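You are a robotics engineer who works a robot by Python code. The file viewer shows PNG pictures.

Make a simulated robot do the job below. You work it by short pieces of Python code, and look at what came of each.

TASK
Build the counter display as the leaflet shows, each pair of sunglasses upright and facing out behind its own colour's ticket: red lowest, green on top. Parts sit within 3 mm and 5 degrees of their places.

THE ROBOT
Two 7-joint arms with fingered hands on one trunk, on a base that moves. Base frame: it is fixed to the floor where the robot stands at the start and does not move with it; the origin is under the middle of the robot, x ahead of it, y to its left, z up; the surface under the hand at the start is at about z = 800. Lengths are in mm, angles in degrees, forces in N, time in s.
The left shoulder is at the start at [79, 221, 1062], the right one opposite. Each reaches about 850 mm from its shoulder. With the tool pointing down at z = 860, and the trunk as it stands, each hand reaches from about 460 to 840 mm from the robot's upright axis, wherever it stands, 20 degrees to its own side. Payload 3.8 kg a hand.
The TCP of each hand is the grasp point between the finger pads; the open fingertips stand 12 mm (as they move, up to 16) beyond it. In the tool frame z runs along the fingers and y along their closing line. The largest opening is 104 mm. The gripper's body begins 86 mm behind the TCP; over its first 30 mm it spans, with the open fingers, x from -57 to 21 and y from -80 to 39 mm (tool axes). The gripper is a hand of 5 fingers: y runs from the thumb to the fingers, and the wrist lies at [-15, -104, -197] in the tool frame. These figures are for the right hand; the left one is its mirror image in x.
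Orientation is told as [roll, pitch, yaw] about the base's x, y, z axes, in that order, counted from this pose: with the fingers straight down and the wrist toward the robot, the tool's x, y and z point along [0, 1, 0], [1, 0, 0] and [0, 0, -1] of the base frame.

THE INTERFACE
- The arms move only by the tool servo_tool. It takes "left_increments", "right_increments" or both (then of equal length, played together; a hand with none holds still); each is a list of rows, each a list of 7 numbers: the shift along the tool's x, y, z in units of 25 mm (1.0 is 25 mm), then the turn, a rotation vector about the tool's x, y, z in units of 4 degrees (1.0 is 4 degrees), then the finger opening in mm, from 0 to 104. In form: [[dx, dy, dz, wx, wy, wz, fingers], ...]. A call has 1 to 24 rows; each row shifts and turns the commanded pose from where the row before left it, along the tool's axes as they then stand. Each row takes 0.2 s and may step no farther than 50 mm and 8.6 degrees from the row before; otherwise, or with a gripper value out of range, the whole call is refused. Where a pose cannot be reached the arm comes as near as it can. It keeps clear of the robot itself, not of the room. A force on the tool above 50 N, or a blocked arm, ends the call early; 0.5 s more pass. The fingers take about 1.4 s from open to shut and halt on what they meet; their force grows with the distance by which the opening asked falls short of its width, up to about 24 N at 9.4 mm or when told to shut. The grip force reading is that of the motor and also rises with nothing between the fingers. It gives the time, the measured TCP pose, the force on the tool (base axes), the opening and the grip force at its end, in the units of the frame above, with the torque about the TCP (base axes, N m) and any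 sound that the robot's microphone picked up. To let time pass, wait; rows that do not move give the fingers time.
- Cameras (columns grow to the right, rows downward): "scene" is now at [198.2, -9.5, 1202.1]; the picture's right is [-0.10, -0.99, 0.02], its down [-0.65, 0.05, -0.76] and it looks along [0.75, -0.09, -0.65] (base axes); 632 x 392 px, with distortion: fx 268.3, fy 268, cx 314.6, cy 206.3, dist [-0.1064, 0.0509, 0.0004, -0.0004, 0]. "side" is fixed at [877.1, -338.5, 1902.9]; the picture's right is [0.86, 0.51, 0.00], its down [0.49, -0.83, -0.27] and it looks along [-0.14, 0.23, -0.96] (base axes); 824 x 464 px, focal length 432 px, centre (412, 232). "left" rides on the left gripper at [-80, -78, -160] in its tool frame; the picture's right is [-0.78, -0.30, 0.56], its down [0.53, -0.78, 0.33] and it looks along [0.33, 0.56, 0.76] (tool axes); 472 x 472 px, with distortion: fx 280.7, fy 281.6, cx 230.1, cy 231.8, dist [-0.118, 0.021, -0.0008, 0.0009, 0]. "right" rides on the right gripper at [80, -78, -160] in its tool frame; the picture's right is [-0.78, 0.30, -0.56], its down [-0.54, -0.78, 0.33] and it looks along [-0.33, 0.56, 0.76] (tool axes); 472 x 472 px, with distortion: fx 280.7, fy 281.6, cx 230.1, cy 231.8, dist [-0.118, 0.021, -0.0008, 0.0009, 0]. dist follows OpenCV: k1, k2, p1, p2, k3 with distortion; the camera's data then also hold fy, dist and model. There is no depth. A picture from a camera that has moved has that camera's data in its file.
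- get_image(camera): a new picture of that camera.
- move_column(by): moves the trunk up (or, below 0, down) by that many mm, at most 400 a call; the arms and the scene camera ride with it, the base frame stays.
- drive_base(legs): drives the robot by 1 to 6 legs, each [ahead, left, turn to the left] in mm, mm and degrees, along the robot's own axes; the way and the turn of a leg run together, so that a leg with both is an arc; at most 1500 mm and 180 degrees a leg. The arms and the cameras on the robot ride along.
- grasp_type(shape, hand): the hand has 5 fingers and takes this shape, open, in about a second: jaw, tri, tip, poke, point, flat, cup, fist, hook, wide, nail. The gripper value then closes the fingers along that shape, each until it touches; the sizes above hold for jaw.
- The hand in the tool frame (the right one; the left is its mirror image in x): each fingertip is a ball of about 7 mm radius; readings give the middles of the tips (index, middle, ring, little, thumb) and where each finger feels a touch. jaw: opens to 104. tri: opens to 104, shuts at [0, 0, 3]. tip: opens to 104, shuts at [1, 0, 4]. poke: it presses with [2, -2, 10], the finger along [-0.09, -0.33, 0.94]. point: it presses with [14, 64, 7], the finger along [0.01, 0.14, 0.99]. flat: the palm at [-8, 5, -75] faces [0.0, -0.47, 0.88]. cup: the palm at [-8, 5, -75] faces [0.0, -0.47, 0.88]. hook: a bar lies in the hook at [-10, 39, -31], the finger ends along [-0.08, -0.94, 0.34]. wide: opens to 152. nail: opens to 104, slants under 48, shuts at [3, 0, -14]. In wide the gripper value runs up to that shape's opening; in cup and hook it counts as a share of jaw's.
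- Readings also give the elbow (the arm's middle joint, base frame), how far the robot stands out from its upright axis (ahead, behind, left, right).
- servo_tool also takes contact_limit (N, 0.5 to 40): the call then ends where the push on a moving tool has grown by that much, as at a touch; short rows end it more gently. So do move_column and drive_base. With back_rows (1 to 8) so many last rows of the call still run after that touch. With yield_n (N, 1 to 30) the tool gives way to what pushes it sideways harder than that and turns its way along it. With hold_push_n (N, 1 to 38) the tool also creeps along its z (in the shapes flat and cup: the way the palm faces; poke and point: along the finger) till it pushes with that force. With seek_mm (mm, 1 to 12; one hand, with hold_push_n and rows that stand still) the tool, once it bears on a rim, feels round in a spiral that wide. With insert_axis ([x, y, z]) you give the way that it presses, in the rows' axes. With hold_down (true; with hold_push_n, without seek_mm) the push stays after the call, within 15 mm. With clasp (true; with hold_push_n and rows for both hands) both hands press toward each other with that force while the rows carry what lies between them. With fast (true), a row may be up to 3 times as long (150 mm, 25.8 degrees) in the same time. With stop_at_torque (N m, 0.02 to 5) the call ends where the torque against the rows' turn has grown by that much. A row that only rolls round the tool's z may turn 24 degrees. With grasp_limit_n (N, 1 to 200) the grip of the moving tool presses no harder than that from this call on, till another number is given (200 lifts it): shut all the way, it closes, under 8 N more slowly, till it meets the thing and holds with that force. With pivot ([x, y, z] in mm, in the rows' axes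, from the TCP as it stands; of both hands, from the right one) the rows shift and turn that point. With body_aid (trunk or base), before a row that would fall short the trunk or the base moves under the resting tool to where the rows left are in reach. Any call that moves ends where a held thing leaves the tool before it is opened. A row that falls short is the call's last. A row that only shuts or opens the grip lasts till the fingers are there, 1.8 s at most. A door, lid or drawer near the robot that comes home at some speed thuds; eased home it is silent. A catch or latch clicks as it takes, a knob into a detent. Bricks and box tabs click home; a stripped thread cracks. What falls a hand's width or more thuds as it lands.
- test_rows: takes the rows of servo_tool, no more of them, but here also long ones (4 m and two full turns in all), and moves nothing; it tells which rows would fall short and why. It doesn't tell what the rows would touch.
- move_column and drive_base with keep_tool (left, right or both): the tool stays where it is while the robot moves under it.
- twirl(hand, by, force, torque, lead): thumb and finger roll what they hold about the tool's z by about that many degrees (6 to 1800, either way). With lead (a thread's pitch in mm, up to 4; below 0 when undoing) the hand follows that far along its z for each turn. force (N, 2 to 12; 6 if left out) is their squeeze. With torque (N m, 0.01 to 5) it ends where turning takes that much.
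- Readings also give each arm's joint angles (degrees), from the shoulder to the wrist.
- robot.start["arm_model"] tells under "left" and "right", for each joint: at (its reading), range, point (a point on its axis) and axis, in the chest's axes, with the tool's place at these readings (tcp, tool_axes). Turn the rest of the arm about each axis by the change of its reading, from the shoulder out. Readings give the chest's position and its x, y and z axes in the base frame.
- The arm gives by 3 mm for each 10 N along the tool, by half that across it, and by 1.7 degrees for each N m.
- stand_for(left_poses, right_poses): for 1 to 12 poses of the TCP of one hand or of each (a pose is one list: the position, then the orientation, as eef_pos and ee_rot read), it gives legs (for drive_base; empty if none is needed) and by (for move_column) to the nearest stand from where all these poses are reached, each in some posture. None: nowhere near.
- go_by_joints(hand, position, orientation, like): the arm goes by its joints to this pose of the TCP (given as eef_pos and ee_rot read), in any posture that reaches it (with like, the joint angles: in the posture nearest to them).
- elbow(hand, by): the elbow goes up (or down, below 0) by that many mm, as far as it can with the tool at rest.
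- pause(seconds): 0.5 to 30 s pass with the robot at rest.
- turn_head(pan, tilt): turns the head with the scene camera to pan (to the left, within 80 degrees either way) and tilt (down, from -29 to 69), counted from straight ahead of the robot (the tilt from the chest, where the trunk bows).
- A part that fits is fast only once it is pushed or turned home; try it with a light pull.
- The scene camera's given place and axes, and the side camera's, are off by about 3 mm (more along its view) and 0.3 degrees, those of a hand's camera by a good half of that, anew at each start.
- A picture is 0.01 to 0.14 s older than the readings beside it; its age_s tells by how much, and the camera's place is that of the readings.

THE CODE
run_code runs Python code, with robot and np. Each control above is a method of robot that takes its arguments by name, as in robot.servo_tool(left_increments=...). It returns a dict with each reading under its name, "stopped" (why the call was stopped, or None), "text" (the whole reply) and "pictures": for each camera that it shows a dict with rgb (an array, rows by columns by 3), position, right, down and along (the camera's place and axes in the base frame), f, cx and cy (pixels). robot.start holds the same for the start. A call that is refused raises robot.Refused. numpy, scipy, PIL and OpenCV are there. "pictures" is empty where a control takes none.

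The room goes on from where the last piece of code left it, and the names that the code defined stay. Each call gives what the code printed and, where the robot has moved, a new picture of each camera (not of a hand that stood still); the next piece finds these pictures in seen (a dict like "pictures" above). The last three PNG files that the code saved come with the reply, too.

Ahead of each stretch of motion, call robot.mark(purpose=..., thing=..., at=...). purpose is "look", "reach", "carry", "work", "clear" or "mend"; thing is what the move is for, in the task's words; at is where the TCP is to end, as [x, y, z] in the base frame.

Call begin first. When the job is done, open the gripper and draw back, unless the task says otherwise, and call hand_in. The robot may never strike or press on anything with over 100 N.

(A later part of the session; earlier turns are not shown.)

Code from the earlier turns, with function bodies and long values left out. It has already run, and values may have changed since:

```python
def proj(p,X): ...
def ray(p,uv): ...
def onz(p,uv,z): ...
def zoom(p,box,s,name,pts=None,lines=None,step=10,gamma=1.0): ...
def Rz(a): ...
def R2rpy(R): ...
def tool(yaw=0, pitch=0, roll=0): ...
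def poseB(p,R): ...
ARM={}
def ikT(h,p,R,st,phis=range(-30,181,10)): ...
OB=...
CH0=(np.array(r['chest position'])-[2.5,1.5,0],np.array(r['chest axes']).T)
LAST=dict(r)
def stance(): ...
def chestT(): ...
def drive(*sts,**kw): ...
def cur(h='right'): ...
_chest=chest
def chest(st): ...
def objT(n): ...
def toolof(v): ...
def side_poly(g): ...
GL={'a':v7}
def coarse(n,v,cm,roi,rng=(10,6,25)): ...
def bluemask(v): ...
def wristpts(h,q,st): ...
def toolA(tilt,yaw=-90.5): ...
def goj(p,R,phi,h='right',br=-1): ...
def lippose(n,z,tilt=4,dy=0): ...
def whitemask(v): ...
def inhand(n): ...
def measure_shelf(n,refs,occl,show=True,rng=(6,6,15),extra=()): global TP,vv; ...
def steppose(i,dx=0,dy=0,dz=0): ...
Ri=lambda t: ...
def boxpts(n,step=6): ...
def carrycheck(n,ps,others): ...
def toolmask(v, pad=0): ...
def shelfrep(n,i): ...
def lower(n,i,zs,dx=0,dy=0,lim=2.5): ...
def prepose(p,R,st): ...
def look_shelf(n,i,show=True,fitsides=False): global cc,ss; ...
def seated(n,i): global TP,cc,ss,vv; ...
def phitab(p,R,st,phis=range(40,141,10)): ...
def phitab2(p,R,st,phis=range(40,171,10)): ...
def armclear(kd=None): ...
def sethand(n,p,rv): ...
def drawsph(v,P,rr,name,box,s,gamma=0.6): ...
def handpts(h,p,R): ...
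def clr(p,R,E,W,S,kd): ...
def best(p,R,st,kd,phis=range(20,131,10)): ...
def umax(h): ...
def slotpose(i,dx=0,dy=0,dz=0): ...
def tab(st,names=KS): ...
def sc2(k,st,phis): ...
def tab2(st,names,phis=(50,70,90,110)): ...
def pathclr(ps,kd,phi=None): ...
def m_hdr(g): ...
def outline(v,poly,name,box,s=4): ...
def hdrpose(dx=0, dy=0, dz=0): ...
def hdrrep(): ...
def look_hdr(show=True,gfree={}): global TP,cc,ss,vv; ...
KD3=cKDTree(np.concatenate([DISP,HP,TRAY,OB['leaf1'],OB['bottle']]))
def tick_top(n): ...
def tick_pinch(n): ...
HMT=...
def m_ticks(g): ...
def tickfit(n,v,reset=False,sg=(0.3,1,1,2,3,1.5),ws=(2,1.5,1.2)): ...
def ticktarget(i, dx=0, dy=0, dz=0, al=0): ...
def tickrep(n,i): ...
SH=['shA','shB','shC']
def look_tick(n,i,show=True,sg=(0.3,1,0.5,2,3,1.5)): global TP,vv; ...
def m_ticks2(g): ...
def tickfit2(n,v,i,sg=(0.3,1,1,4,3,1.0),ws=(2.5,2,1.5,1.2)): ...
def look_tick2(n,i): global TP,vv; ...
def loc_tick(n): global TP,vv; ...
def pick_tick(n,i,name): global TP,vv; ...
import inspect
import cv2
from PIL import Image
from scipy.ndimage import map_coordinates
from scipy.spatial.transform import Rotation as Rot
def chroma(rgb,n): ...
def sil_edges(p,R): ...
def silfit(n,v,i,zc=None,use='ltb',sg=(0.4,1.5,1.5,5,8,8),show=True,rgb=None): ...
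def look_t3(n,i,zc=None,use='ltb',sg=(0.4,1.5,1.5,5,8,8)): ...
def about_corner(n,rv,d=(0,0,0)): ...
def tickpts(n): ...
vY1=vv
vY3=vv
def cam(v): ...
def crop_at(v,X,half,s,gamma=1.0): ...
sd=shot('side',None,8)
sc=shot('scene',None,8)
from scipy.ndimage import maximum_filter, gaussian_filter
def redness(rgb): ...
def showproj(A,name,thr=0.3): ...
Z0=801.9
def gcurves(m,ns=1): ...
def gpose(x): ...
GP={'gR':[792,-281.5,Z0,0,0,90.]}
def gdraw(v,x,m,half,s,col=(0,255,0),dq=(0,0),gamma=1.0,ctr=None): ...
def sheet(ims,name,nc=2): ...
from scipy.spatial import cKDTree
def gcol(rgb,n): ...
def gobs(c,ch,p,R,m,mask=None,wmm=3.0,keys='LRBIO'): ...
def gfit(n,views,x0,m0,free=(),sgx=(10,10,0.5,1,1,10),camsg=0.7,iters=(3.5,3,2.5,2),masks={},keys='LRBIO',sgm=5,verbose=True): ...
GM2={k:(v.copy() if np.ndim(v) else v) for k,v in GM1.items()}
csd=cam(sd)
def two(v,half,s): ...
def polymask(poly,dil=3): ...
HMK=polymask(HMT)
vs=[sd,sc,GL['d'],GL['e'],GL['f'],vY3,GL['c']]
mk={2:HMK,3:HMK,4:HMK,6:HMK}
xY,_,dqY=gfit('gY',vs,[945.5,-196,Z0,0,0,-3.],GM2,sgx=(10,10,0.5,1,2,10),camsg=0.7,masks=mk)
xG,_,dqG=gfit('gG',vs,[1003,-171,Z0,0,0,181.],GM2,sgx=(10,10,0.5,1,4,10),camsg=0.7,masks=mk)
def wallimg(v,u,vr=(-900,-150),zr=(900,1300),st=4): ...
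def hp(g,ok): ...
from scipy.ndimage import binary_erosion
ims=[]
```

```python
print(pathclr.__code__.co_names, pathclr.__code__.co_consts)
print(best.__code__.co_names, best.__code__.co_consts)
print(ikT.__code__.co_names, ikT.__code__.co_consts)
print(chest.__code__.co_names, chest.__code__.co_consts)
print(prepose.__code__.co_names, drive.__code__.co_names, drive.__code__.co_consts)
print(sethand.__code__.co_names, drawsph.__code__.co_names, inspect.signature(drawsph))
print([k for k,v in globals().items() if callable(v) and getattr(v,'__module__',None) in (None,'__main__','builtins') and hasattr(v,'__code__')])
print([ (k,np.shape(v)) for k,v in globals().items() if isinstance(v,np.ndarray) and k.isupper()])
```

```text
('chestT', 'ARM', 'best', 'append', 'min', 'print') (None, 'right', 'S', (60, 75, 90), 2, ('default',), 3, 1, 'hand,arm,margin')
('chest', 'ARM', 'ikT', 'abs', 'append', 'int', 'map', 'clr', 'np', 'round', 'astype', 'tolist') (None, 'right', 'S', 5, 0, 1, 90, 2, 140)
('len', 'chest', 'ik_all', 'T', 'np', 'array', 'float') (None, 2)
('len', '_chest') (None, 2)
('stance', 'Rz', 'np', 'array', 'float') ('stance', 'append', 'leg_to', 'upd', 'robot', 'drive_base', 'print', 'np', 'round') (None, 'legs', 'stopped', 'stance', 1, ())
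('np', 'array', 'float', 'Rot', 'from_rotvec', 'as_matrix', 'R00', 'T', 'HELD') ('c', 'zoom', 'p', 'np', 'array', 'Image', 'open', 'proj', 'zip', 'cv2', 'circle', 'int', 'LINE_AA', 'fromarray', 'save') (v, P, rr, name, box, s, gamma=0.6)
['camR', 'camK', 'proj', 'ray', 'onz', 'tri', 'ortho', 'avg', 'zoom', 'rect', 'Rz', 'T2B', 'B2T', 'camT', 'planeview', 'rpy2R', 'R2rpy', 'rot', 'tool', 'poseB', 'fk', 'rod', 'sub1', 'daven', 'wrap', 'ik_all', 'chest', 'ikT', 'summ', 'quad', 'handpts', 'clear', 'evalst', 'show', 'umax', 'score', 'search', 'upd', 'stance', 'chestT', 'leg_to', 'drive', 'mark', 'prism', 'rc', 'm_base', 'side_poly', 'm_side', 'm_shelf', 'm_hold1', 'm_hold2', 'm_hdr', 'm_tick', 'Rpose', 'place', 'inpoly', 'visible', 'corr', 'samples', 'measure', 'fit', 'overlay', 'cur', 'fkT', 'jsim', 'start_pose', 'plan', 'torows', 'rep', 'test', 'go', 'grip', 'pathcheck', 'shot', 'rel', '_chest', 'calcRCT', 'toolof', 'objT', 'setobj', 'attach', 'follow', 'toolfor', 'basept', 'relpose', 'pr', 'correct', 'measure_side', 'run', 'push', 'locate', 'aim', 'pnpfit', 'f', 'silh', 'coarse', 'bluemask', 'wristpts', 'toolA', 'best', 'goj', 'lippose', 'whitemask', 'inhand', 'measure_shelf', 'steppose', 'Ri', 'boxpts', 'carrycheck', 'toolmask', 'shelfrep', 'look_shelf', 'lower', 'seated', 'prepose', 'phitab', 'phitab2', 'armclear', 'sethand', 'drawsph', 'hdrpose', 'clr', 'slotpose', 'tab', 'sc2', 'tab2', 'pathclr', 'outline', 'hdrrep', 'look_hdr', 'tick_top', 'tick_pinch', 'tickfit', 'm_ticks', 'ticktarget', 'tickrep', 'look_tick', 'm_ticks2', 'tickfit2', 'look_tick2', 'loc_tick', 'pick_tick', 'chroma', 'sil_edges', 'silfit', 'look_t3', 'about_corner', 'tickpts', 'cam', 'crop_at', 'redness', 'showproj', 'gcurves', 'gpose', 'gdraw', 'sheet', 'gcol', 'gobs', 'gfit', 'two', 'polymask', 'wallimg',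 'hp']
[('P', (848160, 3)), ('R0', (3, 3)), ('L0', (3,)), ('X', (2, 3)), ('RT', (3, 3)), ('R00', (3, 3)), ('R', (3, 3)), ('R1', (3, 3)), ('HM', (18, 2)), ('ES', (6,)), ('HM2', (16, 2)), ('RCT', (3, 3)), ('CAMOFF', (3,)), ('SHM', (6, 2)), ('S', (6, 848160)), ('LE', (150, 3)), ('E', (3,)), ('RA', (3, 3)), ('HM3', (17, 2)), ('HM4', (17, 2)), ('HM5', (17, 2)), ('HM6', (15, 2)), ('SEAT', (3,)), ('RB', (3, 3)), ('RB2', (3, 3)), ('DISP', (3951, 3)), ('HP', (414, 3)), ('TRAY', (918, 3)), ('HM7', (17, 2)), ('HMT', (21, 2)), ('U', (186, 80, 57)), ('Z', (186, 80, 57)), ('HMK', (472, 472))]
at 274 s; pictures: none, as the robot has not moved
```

```python
import dis,io
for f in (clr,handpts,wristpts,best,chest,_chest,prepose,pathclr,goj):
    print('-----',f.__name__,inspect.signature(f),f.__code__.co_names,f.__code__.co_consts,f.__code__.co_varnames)
print(best(*cur(),stance(),KD3))
print(stance(),chestT())
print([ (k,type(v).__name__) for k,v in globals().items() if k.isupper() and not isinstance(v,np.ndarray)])
```

```text
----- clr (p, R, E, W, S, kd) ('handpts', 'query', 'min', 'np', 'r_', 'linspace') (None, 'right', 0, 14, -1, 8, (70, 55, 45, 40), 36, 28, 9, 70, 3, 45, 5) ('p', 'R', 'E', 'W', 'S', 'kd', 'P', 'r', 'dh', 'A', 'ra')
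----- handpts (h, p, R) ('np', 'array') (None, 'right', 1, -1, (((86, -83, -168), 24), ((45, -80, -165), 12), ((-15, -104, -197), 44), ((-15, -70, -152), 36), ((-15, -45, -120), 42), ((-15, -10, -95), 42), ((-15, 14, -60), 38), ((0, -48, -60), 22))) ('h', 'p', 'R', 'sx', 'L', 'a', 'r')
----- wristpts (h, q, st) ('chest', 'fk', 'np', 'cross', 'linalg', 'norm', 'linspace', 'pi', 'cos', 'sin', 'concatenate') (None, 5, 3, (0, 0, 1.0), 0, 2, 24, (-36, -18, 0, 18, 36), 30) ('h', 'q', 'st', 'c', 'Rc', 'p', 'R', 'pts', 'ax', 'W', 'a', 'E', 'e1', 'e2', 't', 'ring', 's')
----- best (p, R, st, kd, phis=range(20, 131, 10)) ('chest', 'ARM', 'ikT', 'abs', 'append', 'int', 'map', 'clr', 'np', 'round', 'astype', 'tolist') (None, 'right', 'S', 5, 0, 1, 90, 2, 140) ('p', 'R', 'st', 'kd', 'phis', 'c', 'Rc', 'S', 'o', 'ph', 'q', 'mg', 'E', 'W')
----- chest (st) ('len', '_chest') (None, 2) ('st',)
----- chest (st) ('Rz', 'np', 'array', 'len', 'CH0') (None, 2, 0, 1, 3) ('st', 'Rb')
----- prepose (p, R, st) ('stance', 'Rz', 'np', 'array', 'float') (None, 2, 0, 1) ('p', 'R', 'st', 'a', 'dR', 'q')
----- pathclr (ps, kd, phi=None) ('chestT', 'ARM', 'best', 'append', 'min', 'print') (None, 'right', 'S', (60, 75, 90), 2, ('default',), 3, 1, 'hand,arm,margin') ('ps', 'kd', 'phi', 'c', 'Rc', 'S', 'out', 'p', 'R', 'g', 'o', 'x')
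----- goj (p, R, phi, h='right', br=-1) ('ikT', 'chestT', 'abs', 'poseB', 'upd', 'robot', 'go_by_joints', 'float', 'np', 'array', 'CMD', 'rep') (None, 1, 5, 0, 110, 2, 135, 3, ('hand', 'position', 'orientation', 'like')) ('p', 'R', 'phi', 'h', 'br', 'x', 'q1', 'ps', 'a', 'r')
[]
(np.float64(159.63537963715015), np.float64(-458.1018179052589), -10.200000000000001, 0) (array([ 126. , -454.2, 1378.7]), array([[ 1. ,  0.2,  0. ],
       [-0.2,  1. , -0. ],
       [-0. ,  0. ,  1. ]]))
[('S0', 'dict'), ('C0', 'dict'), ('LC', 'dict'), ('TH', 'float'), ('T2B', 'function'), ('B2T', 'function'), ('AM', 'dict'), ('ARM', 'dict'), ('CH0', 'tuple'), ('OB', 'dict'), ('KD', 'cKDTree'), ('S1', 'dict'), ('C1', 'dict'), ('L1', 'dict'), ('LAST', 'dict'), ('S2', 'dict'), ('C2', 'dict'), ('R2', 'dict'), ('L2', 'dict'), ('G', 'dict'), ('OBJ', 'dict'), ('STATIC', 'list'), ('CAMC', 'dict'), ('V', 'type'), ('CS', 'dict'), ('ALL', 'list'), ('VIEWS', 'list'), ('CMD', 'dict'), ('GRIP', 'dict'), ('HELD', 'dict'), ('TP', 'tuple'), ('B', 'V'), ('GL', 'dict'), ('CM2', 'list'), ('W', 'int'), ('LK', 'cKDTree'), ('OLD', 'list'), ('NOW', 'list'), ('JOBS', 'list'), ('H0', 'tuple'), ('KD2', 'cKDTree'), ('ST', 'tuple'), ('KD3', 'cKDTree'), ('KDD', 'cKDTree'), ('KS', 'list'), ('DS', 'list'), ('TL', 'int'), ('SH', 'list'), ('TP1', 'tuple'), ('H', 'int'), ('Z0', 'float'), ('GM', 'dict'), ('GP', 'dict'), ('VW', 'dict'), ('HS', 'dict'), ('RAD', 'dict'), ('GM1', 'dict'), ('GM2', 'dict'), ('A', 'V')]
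at 274 s; pictures: none, as the robot has not moved
```

```python
p0,R0=cur()
print(CH0, chest(stance()))
o=ikT('right',p0,R0,stance(),phis=[60,75,90])
for x_ in o: print([np.round(a,0).tolist() for a in x_])
print(ARM['right'].keys(), {k:np.round(v).tolist() for k,v in ARM['right'].items() if k in('S','lo','hi','rng','range')})
print([j['range'] for j in robot.start['arm_model']['right']['joints']] if 'joints' in robot.start['arm_model']['right'] else robot.start['arm_model']['right'])
print(LAST.keys())
import time; t=time.time(); ikT('right',p0,R0,stance()); print(time.time()-t)
print([(h,round(umax(h))) for h in range(-40,100,10)])
```

```text
(array([ -19.1,   -1.6, 1259.3]), array([[ 1.,  0.,  0.],
       [ 0.,  1., -0.],
       [-0.,  0.,  1.]])) (array([ 140.6, -456.3, 1259.3]), array([[ 1. ,  0.2,  0. ],
       [-0.2,  1. , -0. ],
       [-0. ,  0. ,  1. ]]))
dict_keys(['ax', 'pt', 'S', 'E', 'W', 'Rt', 'wt', 'at', 'lim']) {'S': [40.0, -221.0, 0.0]}
{'at': [61.99, 78.17, -10.53, 121.47, -99.6, 96.59, -146.9], 'range': [[-66.0, 170.0], [-23.0, 147.0], [-147.0, 147.0], [2.0, 144.0], [-164.0, 164.0], [-115.0, 115.0], [-172.0, 172.0]], 'point': [[39.6, -152.0, 0.2], [39.6, -221.0, 0.2], [55.5, -306.8, -8.2], [110.8, -505.7, -4.7], [170.5, -472.9, 80.5], [267.2, -351.7, 240.8], [310.0, -351.7, 206.2]], 'axis': [[0.0, -1.0, 0.0001], [-0.4693, -0.0001, -0.883], [0.181, -0.9788, -0.0961], [-0.7639, -0.2014, 0.6131], [0.4338, 0.543, 0.719], [-0.3437, 0.8374, -0.4251], [0.7776, 0.0, -0.6288]], 'slides': [False, False, False, False, False, False, False], 'tcp': [416.4, -336.8, 74.8], 'tool_axes': [[-0.0004, 1.0, -0.0005], [0.9701, 0.0005, 0.2426], [0.2426, -0.0004, -0.9701]]}
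dict_keys(['stopped', 'text', 'time_s', 'left_eef_pos', 'left_ee_rot', 'left_ft_force', 'left_wrist_torque', 'left_finger_gap', 'left_grasp_force', 'left_shape', 'left_fingertips', 'left_joint angles', 'left_elbow', 'right_eef_pos', 'right_ee_rot', 'right_ft_force', 'right_wrist_torque', 'right_finger_gap', 'right_grasp_force', 'right_shape', 'right_fingertips', 'right_joint angles', 'right_elbow', 'trunk travel left (down, up)', 'robot x, y, heading', 'stands out', 'chest position', 'chest axes', 'head pan, tilt', 'pictures', "right joints allow a turn about the tool's z of", 'left_mean force', 'right_mean force', 'right_touch', 'stopped in row 9 (right hand)', 'stopped in row 7 (right hand)', 'stopped in row 5 (right hand)', 'stops so far', 'stopped in leg 1', 'right hand out of reach, approached as far as the arm can', 'stopped in row 8 (right hand)', 'the trunk leant on something, up to 11 N', 'stopped in row 14 (right hand)', 'stopped in row 3 (right hand)'])
0.0003075599670410156
[(-40, 109), (-30, 122), (-20, 141), (-10, 166), (0, 196), (10, 166), (20, 141), (30, 122), (40, 109), (50, 103), (60, 103), (70, 111), (80, 125), (90, 146)]
at 274 s; pictures: none, as the robot has not moved
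```

```python
c=dict(vY3.p); 
zoom(c,(195,165,375,360),7,'a.png',gamma=0.6)
print(LAST['right_fingertips'])
```

```text
[[8.1, 12.5, 4.1], [-8.8, 12.8, 3.5], [-25.3, -6.8, -55.5], [-36.4, -8.2, -62.2], [-0.1, -14.4, 3.5]]
at 274 s; pictures: a.png
```

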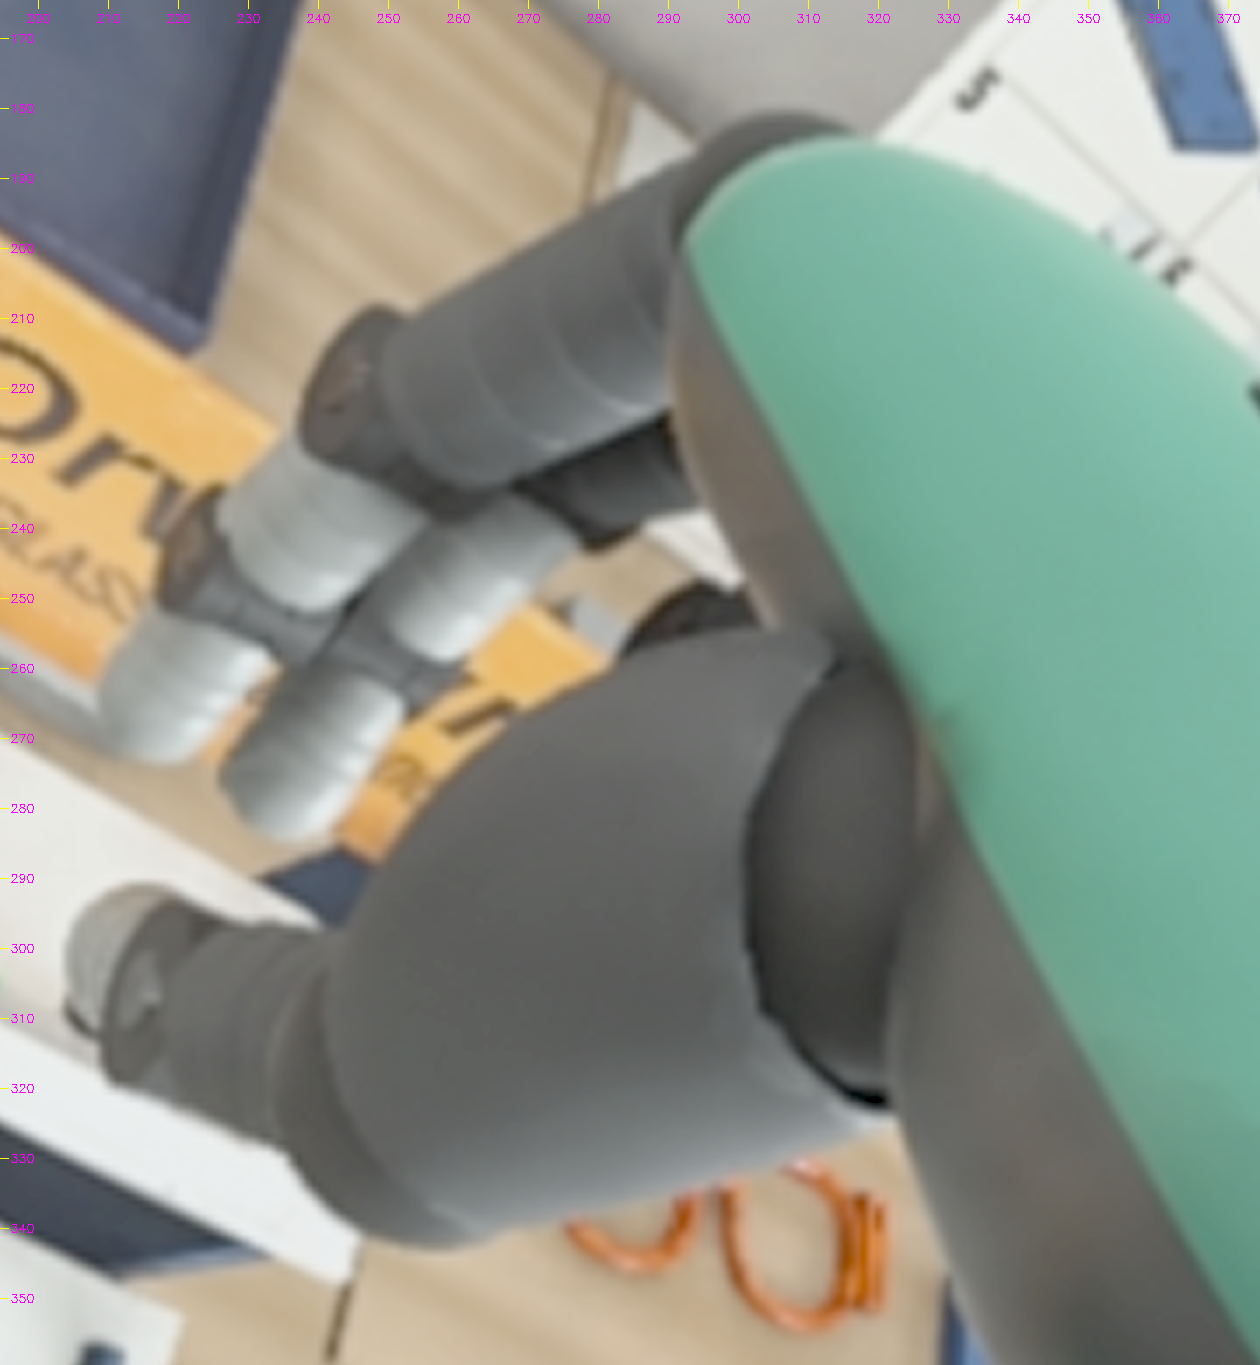

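```python
c=vY3.c(); tp,tR=toolof(vY3)
def bp(q,x):
    d=ray(c,np.array([q],float)); d=np.array(d[1] if isinstance(d,tuple) else d).reshape(-1,3)[0]
    o=tR.T@(np.array(c['position'])-tp); d=tR.T@d; t=(x-o[0])/d[0]; return (o+t*d).round(1),round(t/280.7,2)
for nm,q,x in (('tip',(218,264),8.1),('DIP',(229,247),9),('PIP',(252,223),10.5),('MCP',(309,200),13),('mid tip',(236,275),-8.8),('mid DIP',(249,256),-8.8),('mid PIP',(275,229),-8.8),
               ('th tip',(214,302),0),('th IP',(224,308),1),('th MCP',(255,320),3),('th CMC',(320,290),5)):
    print(nm,bp(q,x),bp(q,x+3)[0])
```

```text
tip (array([ 8.1, 11.8,  2.8]), np.float64(0.72)) [11.1  8.  -3.9]
DIP (array([ 9. , 22.8, -6.8]), np.float64(0.71)) [ 12.   18.5 -13.2]
PIP (array([ 10.5,  32.7, -31. ]), np.float64(0.66)) [ 13.5  28.  -36.6]
MCP (array([ 13. ,  20.8, -84.7]), np.float64(0.51)) [ 16.   16.4 -88.1]
mid tip (array([-8.8, 12.1,  3.2]), np.float64(0.75)) [-5.8  9.1 -2.3]
mid DIP (array([-8.8, 25.9, -6.8]), np.float64(0.74)) [ -5.8  22.4 -12. ]
mid PIP (array([ -8.8,  41.2, -30.5]), np.float64(0.71)) [ -5.8  37.2 -34.9]
th tip (array([  0. , -13.9,   4.9]), np.float64(0.7)) [  3.  -16.3  -1.3]
th IP (array([  1. , -21.3, -13.4]), np.float64(0.64)) [  4.  -23.4 -18.9]
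th MCP (array([  3. , -33.8, -51.4]), np.float64(0.51)) [  6.  -35.5 -55.6]
th CMC (array([  5. , -26.3, -91.8]), np.float64(0.42)) [  8.  -28.4 -94.6]
at 274 s; pictures: none, as the robot has not moved
```

```python
print(robot.start['chest position'],robot.start['chest axes'])
def chs(u,v,h,z):
    x=np.interp(z,[1062,1160,1259.3,1378.7],[39.4,5,-19.1,-34]); Rb=Rz(h)
    return (np.array([u,v,0])+Rb@np.array([x,-1.6,z]),Rb)
print(chs(*stance()[:3],1378.7),chestT())
for x_ in ikT('right',p0,R0,chestT(),phis=[60,75,90]): print([np.round(a,0).tolist() for a in x_])
print(best(p0,R0,chestT(),KD3))
print(LAST['left_elbow'],LAST['left_eef_pos'],LAST['stands out'],LAST['trunk travel left (down, up)'])
t=time.time(); ikT('right',p0,R0,chestT()); print(time.time()-t)
print({k:np.shape(v) for k,v in OB.items()})
```

```text
[41.3, -0.4, 1071.6] [[0.97, 0.0, -0.243], [0.0, 1.0, 0.0001], [0.243, -0.0001, 0.97]]
(array([ 125.9, -453.7, 1378.7]), array([[ 1. ,  0.2,  0. ],
       [-0.2,  1. , -0. ],
       [-0. ,  0. ,  1. ]])) (array([ 126. , -454.2, 1378.7]), array([[ 1. ,  0.2,  0. ],
       [-0.2,  1. , -0. ],
       [-0. ,  0. ,  1. ]]))
[60, [27.0, 51.0, -56.0, 135.0, -164.0, 78.0, -120.0], 0.0, [196.0, -907.0, 1208.0], [386.0, -640.0, 1244.0]]
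[60, [27.0, 51.0, -56.0, 135.0, 16.0, -78.0, 60.0], 9.0, [196.0, -907.0, 1208.0], [386.0, -640.0, 1244.0]]
[75, [50.0, 57.0, -79.0, 135.0, -160.0, 73.0, -108.0], 4.0, [230.0, -930.0, 1266.0], [386.0, -640.0, 1244.0]]
[75, [50.0, 57.0, -79.0, 135.0, 20.0, -73.0, 72.0], 9.0, [230.0, -930.0, 1266.0], [386.0, -640.0, 1244.0]]
[90, [77.0, 57.0, -105.0, 135.0, -157.0, 69.0, -95.0], 7.0, [263.0, -934.0, 1329.0], [386.0, -640.0, 1244.0]]
[90, [77.0, 57.0, -105.0, 135.0, 23.0, -69.0, 85.0], 9.0, [263.0, -934.0, 1329.0], [386.0, -640.0, 1244.0]]
[(20, 9, 63, 260, [-4, 21, -25, 135, 2, -83, 25]), (30, 9, 63, 260, [1, 30, -30, 135, 6, -83, 34]), (40, 9, 63, 260, [8, 38, -36, 135, 10, -82, 42]), (50, 9, 63, 261, [16, 45, -45, 135, 13, -80, 51]), (60, 9, 63, 261, [27, 51, -56, 135, 16, -78, 60]), (70, 9, 63, 262, [42, 56, -70, 135, 19, -75, 68]), (80, 9, 63, 263, [59, 58, -88, 135, 22, -72, 77]), (90, 9, 63, 265, [77, 57, -105, 135, 23, -69, 85]), (100, 9, 63, 266, [92, 53, -121, 135, 25, -65, 94]), (110, 9, 63, 267, [104, 47, -133, 135, 26, -61, 103])]
[524.9, -64.7, 1379.2] [685.1, -339.8, 1365.8] [505.0, 384.0, 393.0, 511.0] [-449.0, 7.0]
0.06321096420288086
{'leaf1': (2106, 3), 'leaf2': (1976, 3), 'wall': (4089, 3), 'bottle': (48, 3), 'table': (2448, 3), 'pump': (42, 3), 'disp': (564, 3)}
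at 274 s; pictures: none, as the robot has not moved
```

```python
def chs(u,v,h,z):
    x=np.interp(z,[1071.6,1259.3,1378.7],[41.3,-19.1,-34]); pit=np.interp(z,[1071.6,1259.3],[14,0]); Rb=Rz(h)
    return (np.array([u,v,0])+Rb@np.array([x,-1.6,z]),Rb@Rot.from_euler('y',pit,degrees=True).as_matrix())
wall=OB['wall'].copy(); print(wall.min(0),wall.max(0)); wall[:,0]=1039
KD4=cKDTree(np.vstack([KD3.data,OB['leaf2']])); print(KD3.data.min(0),KD3.data.max(0))
for i in range(3): print(objT(SH[i])[0].round(1),slotpose(i)[0].round(1))
KP={'pickR':([767,-282,846],tool(90.8,0)),'pickY':([947.5,-169.5,846],tool(-2,5)),'pickG':([1002,-197,846],tool(1,20)),
    'plR':([409,-604,898],tool(0,4)),'plY':([465,-605,945],tool(0,4)),'plG':([521,-654,993],tool(180,-3))}
print(R2rpy(tool(0,4)), tool(180,-3)@[0,0,1], tool(0,4)@[0,0,1])
def evalpose(p,R,ch,phis=(30,50,70,90,110),kd=None):
    o=best(np.array(p,float),R,ch,KD4 if kd is None else kd,phis)
    o=[x for x in o if x[3]>25]
    return max(o,key=lambda x:x[1]) if o else None
def quick(p,R,ch):
    S=ch[0]+ch[1]@ARM['right']['S']; W=np.array(p)+R@np.array([-15,-104,-197.]); return np.linalg.norm(W-S)
print(quick(p0,R0,chestT()))
RES={}
t=time.time()
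for z in (1259.3,1378.7):
  for h in (0,20,35,50,65,80,90):
    u=umax(h)+(12 if 40<h<75 else 0)
    for v in range(-520,-199,40):
        ch=chs(u,v,h,z); row={}
        for k,(p,R) in KP.items():
            d=quick(p,R,ch)
            if not 195<d<640: row[k]=-9; continue
            b=evalpose(p,R,ch,phis=(40,65,90,115)); row[k]=b[1] if b else -1
        RES[(round(u),v,h,z)]=row
print(time.time()-t)
for k,row in RES.items():
    if sum(x>=5 for x in row.values())>=3: print(k,row)
```

```text
[1030. -800.  800.] [1035.  500. 1500.]
[ 385.1 -741.7  800. ] [ 953.  203. 1066.]
[ 421.6 -629.1  848.1] [ 398.5 -629.3  862. ]
[ 477.7 -630.   895.4] [ 454.8 -630.2  909.6]
[ 533.5 -629.   943.6] [ 510.4 -629.3  957.5]
[ 0. -4.  0.] [ 0.1 -0.  -1. ] [ 0.1  0.  -1. ]
294.49897374191613
6.0824761390686035
(115, -240, 50, 1259.3) {'pickR': 50, 'pickY': 37, 'pickG': 22, 'plR': -1, 'plY': -1, 'plG': -1}
(115, -200, 50, 1259.3) {'pickR': 44, 'pickY': 44, 'pickG': 32, 'plR': -1, 'plY': -1, 'plG': -1}
(118, -360, 65, 1259.3) {'pickR': 26, 'pickY': 38, 'pickG': 28, 'plR': -1, 'plY': -1, 'plG': -1}
(118, -320, 65, 1259.3) {'pickR': 17, 'pickY': 48, 'pickG': 39, 'plR': -1, 'plY': -1, 'plG': -1}
(118, -280, 65, 1259.3) {'pickR': 31, 'pickY': 54, 'pickG': 46, 'plR': -1, 'plY': -1, 'plG': -1}
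(118, -240, 65, 1259.3) {'pickR': 28, 'pickY': 59, 'pickG': 51, 'plR': -1, 'plY': -1, 'plG': -1}
(118, -200, 65, 1259.3) {'pickR': 26, 'pickY': 63, 'pickG': 53, 'plR': -1, 'plY': -1, 'plG': -1}
(125, -440, 80, 1259.3) {'pickR': 8, 'pickY': 41, 'pickG': 35, 'plR': -1, 'plY': -1, 'plG': -1}
(125, -320, 80, 1259.3) {'pickR': 30, 'pickY': 55, 'pickG': 57, 'plR': -1, 'plY': -1, 'plG': -1}
(125, -280, 80, 1259.3) {'pickR': 27, 'pickY': 55, 'pickG': 55, 'plR': -1, 'plY': -1, 'plG': -1}
(125, -240, 80, 1259.3) {'pickR': 24, 'pickY': 50, 'pickG': 50, 'plR': -1, 'plY': -1, 'plG': -1}
(125, -200, 80, 1259.3) {'pickR': 21, 'pickY': 30, 'pickG': 32, 'plR': -1, 'plY': -1, 'plG': -1}
(146, -320, 90, 1259.3) {'pickR': 27, 'pickY': 45, 'pickG': 45, 'plR': -1, 'plY': -1, 'plG': -1}
(146, -280, 90, 1259.3) {'pickR': 24, 'pickY': 42, 'pickG': 42, 'plR': -1, 'plY': -1, 'plG': -1}
(146, -240, 90, 1259.3) {'pickR': 21, 'pickY': 39, 'pickG': 39, 'plR': -1, 'plY': -1, 'plG': -1}
(146, -200, 90, 1259.3) {'pickR': 18, 'pickY': 19, 'pickG': 21, 'plR': -1, 'plY': -1, 'plG': -1}
(196, -520, 0, 1378.7) {'pickR': -9, 'pickY': -9, 'pickG': -9, 'plR': 16, 'plY': 12, 'plG': 23}
(196, -480, 0, 1378.7) {'pickR': -9, 'pickY': -9, 'pickG': -9, 'plR': 13, 'plY': 9, 'plG': 21}
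(196, -440, 0, 1378.7) {'pickR': -9, 'pickY': -9, 'pickG': -9, 'plR': 12, 'plY': 7, 'plG': 20}
(196, -400, 0, 1378.7) {'pickR': -9, 'pickY': -9, 'pickG': -9, 'plR': 11, 'plY': 7, 'plG': 19}
(196, -360, 0, 1378.7) {'pickR': -9, 'pickY': -9, 'pickG': -9, 'plR': 11, 'plY': 7, 'plG': 18}
(196, -320, 0, 1378.7) {'pickR': -9, 'pickY': -9, 'pickG': -9, 'plR': 13, 'plY': 9, 'plG': 18}
(196, -280, 0, 1378.7) {'pickR': -9, 'pickY': -9, 'pickG': -9, 'plR': 15, 'plY': 11, 'plG': 16}
(196, -240, 0, 1378.7) {'pickR': -9, 'pickY': -9, 'pickG': -9, 'plR': 19, 'plY': 15, 'plG': 10}
(196, -200, 0, 1378.7) {'pickR': -9, 'pickY': -9, 'pickG': -9, 'plR': 20, 'plY': 20, 'plG': 5}
(141, -520, 20, 1378.7) {'pickR': -9, 'pickY': -9, 'pickG': -9, 'plR': 14, 'plY': 9, 'plG': 24}
(141, -480, 20, 1378.7) {'pickR': -9, 'pickY': -9, 'pickG': -9, 'plR': 11, 'plY': 6, 'plG': 21}
(141, -440, 20, 1378.7) {'pickR': -9, 'pickY': -9, 'pickG': -9, 'plR': 10, 'plY': 5, 'plG': 19}
(141, -400, 20, 1378.7) {'pickR': -9, 'pickY': -9, 'pickG': -9, 'plR': 10, 'plY': 5, 'plG': 17}
(141, -360, 20, 1378.7) {'pickR': -9, 'pickY': -9, 'pickG': -9, 'plR': 6, 'plY': 6, 'plG': 14}
(141, -280, 20, 1378.7) {'pickR': -9, 'pickY': -9, 'pickG': -9, 'plR': 5, 'plY': 11, 'plG': 10}
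(141, -240, 20, 1378.7) {'pickR': -9, 'pickY': -9, 'pickG': -9, 'plR': 8, 'plY': 14, 'plG': 9}
(114, -520, 35, 1378.7) {'pickR': -9, 'pickY': -9, 'pickG': -9, 'plR': 11, 'plY': 5, 'plG': 24}
(146, -360, 90, 1378.7) {'pickR': 38, 'pickY': 40, 'pickG': 18, 'plR': -1, 'plY': -1, 'plG': -1}
(146, -320, 90, 1378.7) {'pickR': 37, 'pickY': 47, 'pickG': 29, 'plR': -1, 'plY': -1, 'plG': -1}
(146, -280, 90, 1378.7) {'pickR': 36, 'pickY': 51, 'pickG': 34, 'plR': -1, 'plY': -1, 'plG': -1}
(146, -240, 90, 1378.7) {'pickR': 33, 'pickY': 48, 'pickG': 36, 'plR': -1, 'plY': -1, 'plG': -1}
(146, -200, 90, 1378.7) {'pickR': 31, 'pickY': 33, 'pickG': 36, 'plR': -1, 'plY': -1, 'plG': -1}
at 274 s; pictures: none, as the robot has not moved
```

```python
t=time.time()
RES2={}
for z in (1259.3,1320,1378.7):
  for h in (30,40,50,60,70,80,90):
    u=umax(h)+(10 if 40<h<75 else 0)
    for v in range(-560,-259,30):
        ch=chs(u,v,h,z); row={}
        for k,(p,R) in KP.items():
            d=quick(p,R,ch)
            if not 195<d<640: row[k]=-9; continue
            b=evalpose(p,R,ch,phis=(30,50,70,90,110,130)); row[k]=b[1] if b else -1
        RES2[(round(u),v,h,z)]=row
print(time.time()-t)
for k,row in RES2.items():
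    if (row['pickR']>=0 and row['plR']>=0) or (row['pickY']>=0 and row['plY']>=0) or (row['pickG']>=0 and row['plG']>=0): print(k,row)
```

```text
17.53692889213562
at 274 s; pictures: none, as the robot has not moved
```

```python
t=time.time()
def ev(k,u,v,h,z,phis=(45,60,75,90)):
    p,R=KP[k] if isinstance(k,str) else k; ch=chs(u,v,h,z); d=quick(p,R,ch)
    if not 195<d<640: return -9
    b=evalpose(p,R,ch,phis=phis); return b[1] if b else -1
for z in (1259.3,1300,1340,1378.7):
  for v in (-420,-360,-300,-240,-180):
    s=f'z{z:.0f} v{v} |'
    for h in (-10,0,10,20,30): s+=f' h{h}:'+','.join(str(ev(k,112,v,h,z)) for k in ('plR','plY','plG'))
    s+=' ||'
    for h in (50,60,70,80): s+=f' h{h}:'+','.join(str(ev(k,112,v,h,z)) for k in ('pickR','pickY','pickG'))
    print(s)
print(time.time()-t)
```

```text
z1259 v-420 | h-10:-1,6,-1 h0:-1,-1,5 h10:-1,-1,7 h20:-9,-9,8 h30:-9,-9,-1 || h50:62,-9,-9 h60:55,-9,-9 h70:28,15,-1 h80:7,40,32
z1259 v-360 | h-10:-1,7,-1 h0:-1,-1,-1 h10:-1,-1,-1 h20:-1,-1,-1 h30:-1,-9,-1 || h50:59,-9,-9 h60:48,15,-1 h70:26,42,34 h80:14,53,46
z1259 v-300 | h-10:5,10,-1 h0:-1,-1,-1 h10:-1,-1,-1 h20:-1,-1,-1 h30:-1,-1,-1 || h50:56,-1,-1 h60:38,41,31 h70:34,54,46 h80:32,58,53
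z1259 v-240 | h-10:11,15,-1 h0:6,9,-1 h10:-1,-1,-1 h20:-1,-1,-1 h30:-1,-1,-1 || h50:52,35,17 h60:39,52,42 h70:30,61,52 h80:27,49,50
z1259 v-180 | h-10:18,22,-1 h0:14,16,-1 h10:11,12,-1 h20:11,10,-1 h30:7,11,-1 || h50:45,46,33 h60:34,58,47 h70:26,56,52 h80:23,33,36
z1300 v-420 | h-10:9,11,6 h0:-1,5,8 h10:-1,-1,10 h20:-1,-1,11 h30:-1,-1,11 || h50:52,-9,-9 h60:64,-9,-9 h70:44,-9,-9 h80:25,22,-1
z1300 v-360 | h-10:9,12,-1 h0:-1,5,5 h10:-1,-1,7 h20:-1,-1,7 h30:-1,-1,-1 || h50:59,-9,-9 h60:58,-9,-9 h70:33,26,-1 h80:39,43,30
z1300 v-300 | h-10:12,15,-1 h0:7,8,-1 h10:-1,-1,-1 h20:-1,-1,-1 h30:-1,-1,-1 || h50:58,-9,-9 h60:49,23,-1 h70:38,43,30 h80:35,52,41
z1300 v-240 | h-10:17,20,-1 h0:12,13,-1 h10:9,9,-1 h20:8,6,-1 h30:-1,5,-1 || h50:54,-1,-9 h60:43,40,22 h70:34,52,39 h80:31,53,46
z1300 v-180 | h-10:24,27,-1 h0:19,21,-1 h10:17,17,-1 h20:14,15,-1 h30:8,15,-1 || h50:50,31,-1 h60:39,48,32 h70:30,55,43 h80:27,38,36
z1340 v-420 | h-10:16,17,9 h0:11,11,11 h10:7,5,12 h20:-1,-1,14 h30:-1,-1,14 || h50:39,-9,-9 h60:54,-9,-9 h70:55,-9,-9 h80:47,-1,-9
z1340 v-360 | h-10:16,18,7 h0:11,11,8 h10:7,6,10 h20:-1,-1,10 h30:-1,-1,10 || h50:48,-9,-9 h60:59,-9,-9 h70:47,-1,-9 h80:42,25,-1
z1340 v-300 | h-10:19,20,5 h0:14,14,6 h10:10,9,7 h20:8,5,7 h30:-1,-1,7 || h50:52,-9,-9 h60:53,-9,-9 h70:43,25,-1 h80:38,40,18
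z1340 v-240 | h-10:24,25,-1 h0:19,19,-1 h10:16,14,5 h20:10,12,5 h30:-1,9,-1 || h50:53,-9,-9 h60:48,15,-9 h70:38,39,-1 h80:35,47,29
z1340 v-180 | h-10:31,32,-1 h0:26,26,-1 h10:23,22,-1 h20:14,20,-1 h30:8,14,-1 || h50:51,-1,-9 h60:44,33,-1 h70:34,45,23 h80:31,45,32
z1379 v-420 | h-10:23,24,11 h0:18,18,13 h10:14,12,15 h20:11,7,16 h30:-1,-1,17 || h50:-1,-9,-9 h60:40,-9,-9 h70:52,-9,-9 h80:51,-9,-9
z1379 v-360 | h-10:24,24,10 h0:19,18,11 h10:15,13,12 h20:8,8,13 h30:-1,6,13 || h50:31,-9,-9 h60:47,-9,-9 h70:53,-9,-9 h80:46,-1,-9
z1379 v-300 | h-10:26,27,6 h0:21,20,9 h10:17,15,10 h20:13,12,11 h30:-1,10,10 || h50:38,-9,-9 h60:50,-9,-9 h70:47,-1,-9 h80:42,16,-9
z1379 v-240 | h-10:31,31,-1 h0:26,25,-1 h10:21,21,7 h20:12,18,8 h30:5,11,8 || h50:40,-9,-9 h60:49,-9,-9 h70:42,-1,-9 h80:39,32,-1
z1379 v-180 | h-10:38,38,-1 h0:31,32,-1 h10:26,28,-1 h20:16,25,-1 h30:10,14,-1 || h50:37,-9,-9 h60:45,-1,-9 h70:39,28,-9 h80:35,37,-1
6.616599798202515
at 274 s; pictures: none, as the robot has not moved
```

```python
t=time.time(); out=[]
for z in (1259.3,1290,1320):
  for h in (0,8,15,22,30,40):
    for du in (0,-20):
      u=umax(h)+du
      for v in (-320,-280,-240,-200,-160,-120):
        a=ev('pickR',u,v,h,z)
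        if a<5: continue
        b=ev('plR',u,v,h,z)
        if b>=5: out.append((min(a,b),a,b,round(u),v,h,z))
out.sort(reverse=True); print(time.time()-t); 
for o in out[:25]: print(o)
```

```text
2.5797016620635986
(22, 23, 22, 172, -120, 8, 1290)
(20, 30, 20, 153, -120, 15, 1290)
(20, 26, 20, 133, -120, 15, 1259.3)
(19, 42, 19, 153, -120, 15, 1259.3)
(19, 33, 19, 117, -120, 22, 1259.3)
(18, 38, 18, 172, -120, 8, 1259.3)
(17, 33, 17, 196, -120, 0, 1259.3)
(16, 45, 16, 137, -120, 22, 1259.3)
(16, 16, 19, 152, -120, 8, 1259.3)
(15, 40, 15, 102, -120, 30, 1259.3)
(15, 36, 15, 137, -120, 22, 1290)
(15, 25, 15, 172, -160, 8, 1290)
(15, 18, 15, 137, -120, 22, 1320)
(14, 36, 14, 117, -160, 22, 1259.3)
(14, 32, 14, 153, -160, 15, 1290)
(14, 30, 14, 122, -120, 30, 1320)
(14, 28, 14, 102, -120, 30, 1290)
(14, 15, 14, 196, -160, 0, 1290)
(13, 44, 13, 122, -120, 30, 1259.3)
(13, 42, 13, 122, -120, 30, 1290)
(13, 29, 13, 133, -160, 15, 1259.3)
(13, 23, 13, 137, -160, 22, 1320)
(13, 19, 13, 117, -160, 22, 1290)
(12, 43, 12, 153, -160, 15, 1259.3)
(12, 43, 12, 102, -160, 30, 1259.3)
at 274 s; pictures: none, as the robot has not moved
```

```python
t=time.time()
for a_,b_ in (('pickY','plY'),('pickG','plG'),('pickR','plR')):
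  out=[]
  for z in (1200,1230,1259.3,1290):
    for h in (15,22,30,37,45,52):
      u=umax(h)+(5 if h>35 else -5)
      for v in (-240,-200,-160,-120,-80,-40,0):
        a=ev(a_,u,v,h,z)
        if a<3: continue
        b=ev(b_,u,v,h,z)
        if b>=3: out.append((min(a,b),a,b,round(u),v,h,z))
  out.sort(reverse=True); print(a_,time.time()-t); 
  for o in out[:10]: print(o)
```

```text
pickY 2.157923936843872
(23, 35, 23, 117, -80, 37, 1259.3)
(22, 37, 22, 132, -80, 22, 1200)
(22, 37, 22, 117, -40, 37, 1259.3)
(22, 37, 22, 110, -40, 45, 1290)
(22, 32, 22, 117, -80, 30, 1230)
(22, 23, 22, 117, 0, 37, 1290)
(22, 22, 23, 117, -40, 37, 1290)
(21, 47, 21, 117, -80, 37, 1230)
(21, 45, 21, 117, -80, 30, 1200)
(20, 56, 20, 117, -80, 37, 1200)
pickG 3.0138540267944336
pickR 5.097574472427368
(27, 28, 27, 148, -40, 15, 1259.3)
(26, 35, 26, 148, 0, 15, 1230)
(26, 35, 26, 148, -80, 15, 1259.3)
(26, 33, 26, 132, -40, 22, 1259.3)
(25, 40, 25, 148, -40, 15, 1230)
(25, 38, 25, 117, -40, 30, 1259.3)
(24, 41, 24, 148, -80, 15, 1230)
(24, 41, 24, 132, -80, 22, 1230)
(24, 41, 24, 117, -40, 30, 1230)
(24, 40, 24, 148, -40, 15, 1200)
at 274 s; pictures: none, as the robot has not moved
```

```python
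for st in ((117,-80,37,1245),(113,-120,40,1245),(110,-140,45,1250)):
    ch=chs(*st); print('==',st,'S',(ch[0]+ch[1]@ARM['right']['S']).round())
    for k in ('pickR','plR','pickY','plY','pickG','plG'):
        p,R=KP[k]; o=best(np.array(p,float),R,ch,KD4,phis=(30,45,60,75,90,105))
        print(k,round(quick(p,R,ch)),[(a[0],a[1],a[2],a[3]) for a in o], o[min(2,len(o)-1)][4] if o else '')
p,R=KP['plG']
for x_ in ikT('right',np.array(p,float),R,chs(117,-80,37,1245),phis=[30,60,90,120]): print([np.round(a,0).tolist() for a in x_])
```

```text
== (117, -80, 37, 1245) S [ 271. -243. 1244.]
pickR 569 [(30, 20, 90, 86), (45, 27, 90, 108), (60, 34, 90, 98), (75, 41, 90, 97), (90, 43, 90, 105), (105, 28, 90, 119)] [8, 57, 5, 59, 92, -81, -87]
plR 408 [(30, 18, 20, 212), (45, 15, 20, 217), (60, 13, 20, 221)] [-53, -9, 90, 109, 84, -67, -49]
pickY 597 [(30, 42, 47, -18), (45, 42, 47, -1), (60, 42, 47, 13), (75, 42, 47, 29), (90, 42, 47, 43), (105, 42, 47, 57)] [46, 44, -36, 44, 30, -44, 39]
plY 400 [(30, 25, 19, 210), (45, 22, 19, 216), (60, 9, 19, 220)] [-56, 0, 90, 111, 83, -67, -37]
pickG 619 [(30, 22, 44, -23), (45, 22, 44, -15), (60, 22, 44, -8), (75, 22, 44, 0), (90, 22, 44, 6), (105, 22, 44, 12)] [51, 40, -39, 24, 23, -19, 39]
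plG 527 [] 
== (113, -120, 40, 1245) S [ 275. -274. 1244.]
pickR 558 [(30, 22, 90, 106), (45, 29, 90, 88), (60, 36, 90, 77), (75, 44, 90, 77), (90, 44, 90, 89), (105, 29, 90, 108)] [4, 56, 9, 64, 92, -78, -83]
plR 379 [(30, 11, 20, 212), (45, 7, 20, 217), (60, 6, 20, 221)] [-52, -16, 90, 116, 82, -66, -47]
pickY 598 [(30, 42, 47, -4), (45, 42, 47, 11), (60, 42, 47, 27), (75, 42, 47, 41), (90, 42, 47, 55), (105, 42, 47, 67)] [46, 44, -36, 44, 28, -46, 43]
plY 370 [(30, 19, 19, 210), (45, 17, 19, 216), (60, 10, 19, 221)] [-56, -7, 90, 118, 81, -67, -34]
pickG 617 [(30, 24, 44, -11), (45, 24, 44, -2), (60, 24, 44, 6), (75, 24, 44, 14), (90, 24, 44, 21), (105, 24, 44, 27)] [50, 40, -38, 27, 16, -22, 47]
plG 500 [] 
== (110, -140, 45, 1250) S [ 284. -281. 1250.]
pickR 551 [(30, 22, 90, 100), (45, 29, 90, 83), (60, 37, 90, 71), (75, 45, 90, 72), (90, 45, 90, 85), (105, 30, 90, 106)] [-6, 55, 19, 67, 91, -78, -81]
plR 375 [(30, 7, 20, 211)] [-22, -15, 117, 117, 65, -90, -55]
pickY 592 [(30, 45, 47, 1), (45, 45, 47, 19), (60, 45, 47, 35), (75, 45, 47, 51), (90, 45, 47, 66), (105, 45, 47, 78)] [40, 48, -30, 47, 26, -47, 46]
plY 364 [(30, 15, 19, 209), (45, 11, 19, 216), (60, 9, 19, 221)] [-54, -13, 93, 120, 80, -67, -35]
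pickG 612 [(30, 30, 44, -4), (45, 30, 44, 7), (60, 30, 44, 19), (75, 30, 44, 29), (90, 30, 44, 38), (105, 30, 44, 45)] [43, 45, -31, 33, 12, -24, 52]
plG 490 [] 
[120, [63.0, 124.0, -95.0, 75.0, -76.0, 101.0, -16.0], 14.0, [327.0, -524.0, 1307.0], [615.0, -639.0, 1195.0]]
[120, [63.0, 124.0, -95.0, 75.0, 104.0, -101.0, 164.0], 8.0, [327.0, -524.0, 1307.0], [615.0, -639.0, 1195.0]]
at 274 s; pictures: none, as the robot has not moved
```

```python
def detail(st,ks,phis=(30,45,60,75,90,105)):
    ch=chs(*st); print('==',st,'S',(ch[0]+ch[1]@ARM['right']['S']).round())
    for k in ks:
        p,R=KP[k] if isinstance(k,str) else k; o=best(np.array(p,float),R,ch,KD4,phis=phis)
        print('  ',k if isinstance(k,str) else '',round(quick(p,R,ch)),[(a[0],a[1],a[3]) for a in o], [a[4] for a in o if a[0] in (60,75)])
for st in ((160,-130,9,1285),(180,-150,3,1285),(185,-200,2,1275),(150,-150,14,1300)):
    detail(st,('pickR','plR','plY'))
for st in ((112,-220,60,1285),(112,-260,68,1285)):
    detail(st,('pickR','pickY','pickG'))
for st in ((112,-220,0,1285),(140,-200,5,1300)):
    detail(st,('plR','plY'))
for st in ((170,-440,5,1378),(140,-480,18,1378),(140,-480,18,1300)):
    detail(st,('plG',),phis=(45,60,75,90,105,120))
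```

```text
== (160, -130, 9, 1285) S [ 212. -347. 1285.]
   pickR 622 [(30, 15, 121), (45, 15, 125), (60, 15, 128), (75, 15, 131), (90, 15, 133), (105, 15, 135)] [[61, 19, -54, 17, 96, -74, -99], [63, 21, -69, 17, 111, -71, -100]]
   plR 346 [(30, 18, 218), (45, 20, 222), (60, 13, 226)] [[-53, 9, 56, 124, 67, -56, -34]]
   plY 340 [(30, 18, 216), (45, 18, 220), (60, 14, 225)] [[-51, 21, 56, 125, 64, -59, -19]]
== (180, -150, 3, 1285) S [ 209. -371. 1285.]
   pickR 624 [] []
   plR 328 [(30, 16, 219), (45, 16, 223), (60, 12, 227)] [[-53, 12, 49, 128, 63, -54, -30]]
   plY 322 [(30, 14, 217), (45, 14, 221), (60, 14, 225)] [[-51, 25, 50, 129, 60, -58, -15]]
== (185, -200, 2, 1275) S [ 211. -422. 1275.]
   pickR 619 [(30, 22, 102), (45, 22, 100), (60, 22, 100), (75, 22, 102), (90, 22, 105), (105, 22, 110)] [[61, 10, -60, 25, 95, -69, -89], [65, 11, -75, 25, 110, -66, -90]]
   plR 284 [(30, 6, 220), (45, 6, 224), (60, 6, 228)] [[-58, 9, 44, 137, 56, -52, -23]]
   plY 279 [(30, 5, 218), (45, 5, 222), (60, 5, 225)] [[-53, 25, 45, 138, 53, -58, -6]]
== (150, -150, 14, 1300) S [ 219. -362. 1300.]
   pickR 621 [(30, 18, 131), (45, 18, 129), (60, 18, 129), (75, 18, 130), (90, 18, 131), (105, 18, 134)] [[58, 23, -51, 20, 96, -71, -98], [60, 25, -67, 20, 111, -69, -98]]
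   plR 341 [(30, 12, 219), (45, 17, 223), (60, 12, 227)] [[-53, 2, 56, 125, 65, -54, -35]]
   plY 332 [(30, 17, 217), (45, 17, 221), (60, 13, 225)] [[-53, 15, 57, 127, 62, -57, -19]]
== (112, -220, 60, 1285) S [ 313. -316. 1285.]
   pickR 533 [(30, 26, 85), (45, 34, 63), (60, 40, 54), (75, 31, 61), (90, 22, 82), (105, 12, 108)] [[-26, 45, 39, 73, 87, -72, -78], [-34, 53, 33, 73, 100, -64, -78]]
   pickY 587 [(30, 48, 25), (45, 48, 46), (60, 48, 66), (75, 48, 84), (90, 48, 100), (105, 48, 113)] [[21, 51, -11, 50, 20, -47, 54], [25, 57, -28, 50, 28, -45, 62]]
   pickG 607 [(30, 35, 22), (45, 35, 38), (60, 35, 52), (75, 35, 65), (90, 35, 76), (105, 35, 84)] [[24, 49, -12, 37, 0, -27, 65], [27, 54, -29, 37, 6, -27, 75]]
== (112, -260, 68, 1285) S [ 325. -327. 1285.]
   pickR 522 [(30, 26, 75), (45, 35, 52), (60, 32, 43), (75, 23, 54), (90, 12, 78)] [[-33, 40, 48, 77, 86, -71, -75], [-43, 47, 43, 77, 99, -62, -76]]
   pickY 580 [(30, 51, 35), (45, 51, 58), (60, 51, 79), (75, 51, 97), (90, 51, 114), (105, 51, 127)] [[10, 53, 1, 54, 18, -50, 57], [11, 60, -13, 54, 26, -47, 65]]
   pickG 599 [(30, 40, 34), (45, 40, 52), (60, 40, 69), (75, 40, 83), (90, 40, 95), (105, 40, 104)] [[12, 51, 1, 43, -2, -31, 67], [13, 57, -14, 43, 4, -31, 77]]
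== (112, -220, 0, 1285) S [ 129. -443. 1285.]
   plR 311 [(30, 12, 223), (45, 12, 226), (60, 12, 229), (75, 8, 231)] [[-49, 31, 30, 131, 41, -50, 1], [-58, 43, 31, 131, 39, -41, 15]]
   plY 319 [(30, 14, 220), (45, 14, 223), (60, 14, 226), (75, 14, 228)] [[-39, 43, 29, 130, 43, -57, 11], [-50, 55, 32, 130, 44, -48, 23]]
== (140, -200, 5, 1300) S [ 175. -420. 1300.]
   plR 314 [(30, 13, 222), (45, 13, 226), (60, 11, 229)] [[-54, 16, 39, 131, 50, -48, -15]]
   plY 312 [(30, 12, 220), (45, 12, 223), (60, 12, 227), (75, 5, 229)] [[-49, 29, 40, 131, 48, -54, -1], [-61, 40, 42, 131, 48, -45, 11]]
== (170, -440, 5, 1378) S [ 195. -661. 1378.]
   plG 458 [(75, 8, 140), (90, 18, 144), (105, 29, 148), (120, 13, 152)] [[47, 51, -65, 96, 88, -107, -131]]
== (140, -480, 18, 1378) S [ 214. -690. 1378.]
   plG 443 [(75, 10, 140), (90, 21, 144), (105, 32, 148), (120, 9, 152)] [[35, 58, -51, 100, 89, -104, -126]]
== (140, -480, 18, 1300) S [ 223. -687. 1300.]
   plG 408 [(90, 16, 141), (105, 25, 146)] []
at 274 s; pictures: none, as the robot has not moved
```

```python
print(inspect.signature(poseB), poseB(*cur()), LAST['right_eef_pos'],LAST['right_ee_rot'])
def PB(p,R):
    a=poseB(np.array(p,float),R); return [float(x) for x in np.ravel(a)]
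def sf(ks):
    r=robot.stand_for(right_poses=[PB(*(KP[k] if isinstance(k,str) else k)) for k in ks])
    legs=r.get('legs'); st=list(stance()[:3])
    print([k if isinstance(k,str) else '.' for k in ks], {k:v for k,v in r.items() if k not in('pictures','text')} )
for ks in (['pickR','plR'],['pickY','plY'],['pickG','plG'],['pickR','plR','pickY','plY'],['plG'],['plR']):
    sf(ks)
```

```text
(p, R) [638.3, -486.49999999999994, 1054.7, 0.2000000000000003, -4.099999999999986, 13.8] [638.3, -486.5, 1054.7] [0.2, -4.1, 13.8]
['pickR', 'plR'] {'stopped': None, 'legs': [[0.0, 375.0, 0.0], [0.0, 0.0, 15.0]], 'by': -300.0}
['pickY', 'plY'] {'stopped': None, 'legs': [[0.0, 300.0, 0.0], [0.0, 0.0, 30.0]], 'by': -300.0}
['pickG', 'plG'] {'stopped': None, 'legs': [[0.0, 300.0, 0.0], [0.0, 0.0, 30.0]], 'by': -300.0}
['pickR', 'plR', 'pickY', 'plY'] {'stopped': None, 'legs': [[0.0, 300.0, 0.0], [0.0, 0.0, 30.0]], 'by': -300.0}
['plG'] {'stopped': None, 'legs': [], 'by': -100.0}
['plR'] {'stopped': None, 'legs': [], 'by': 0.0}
at 274 s; pictures: scene, side
```

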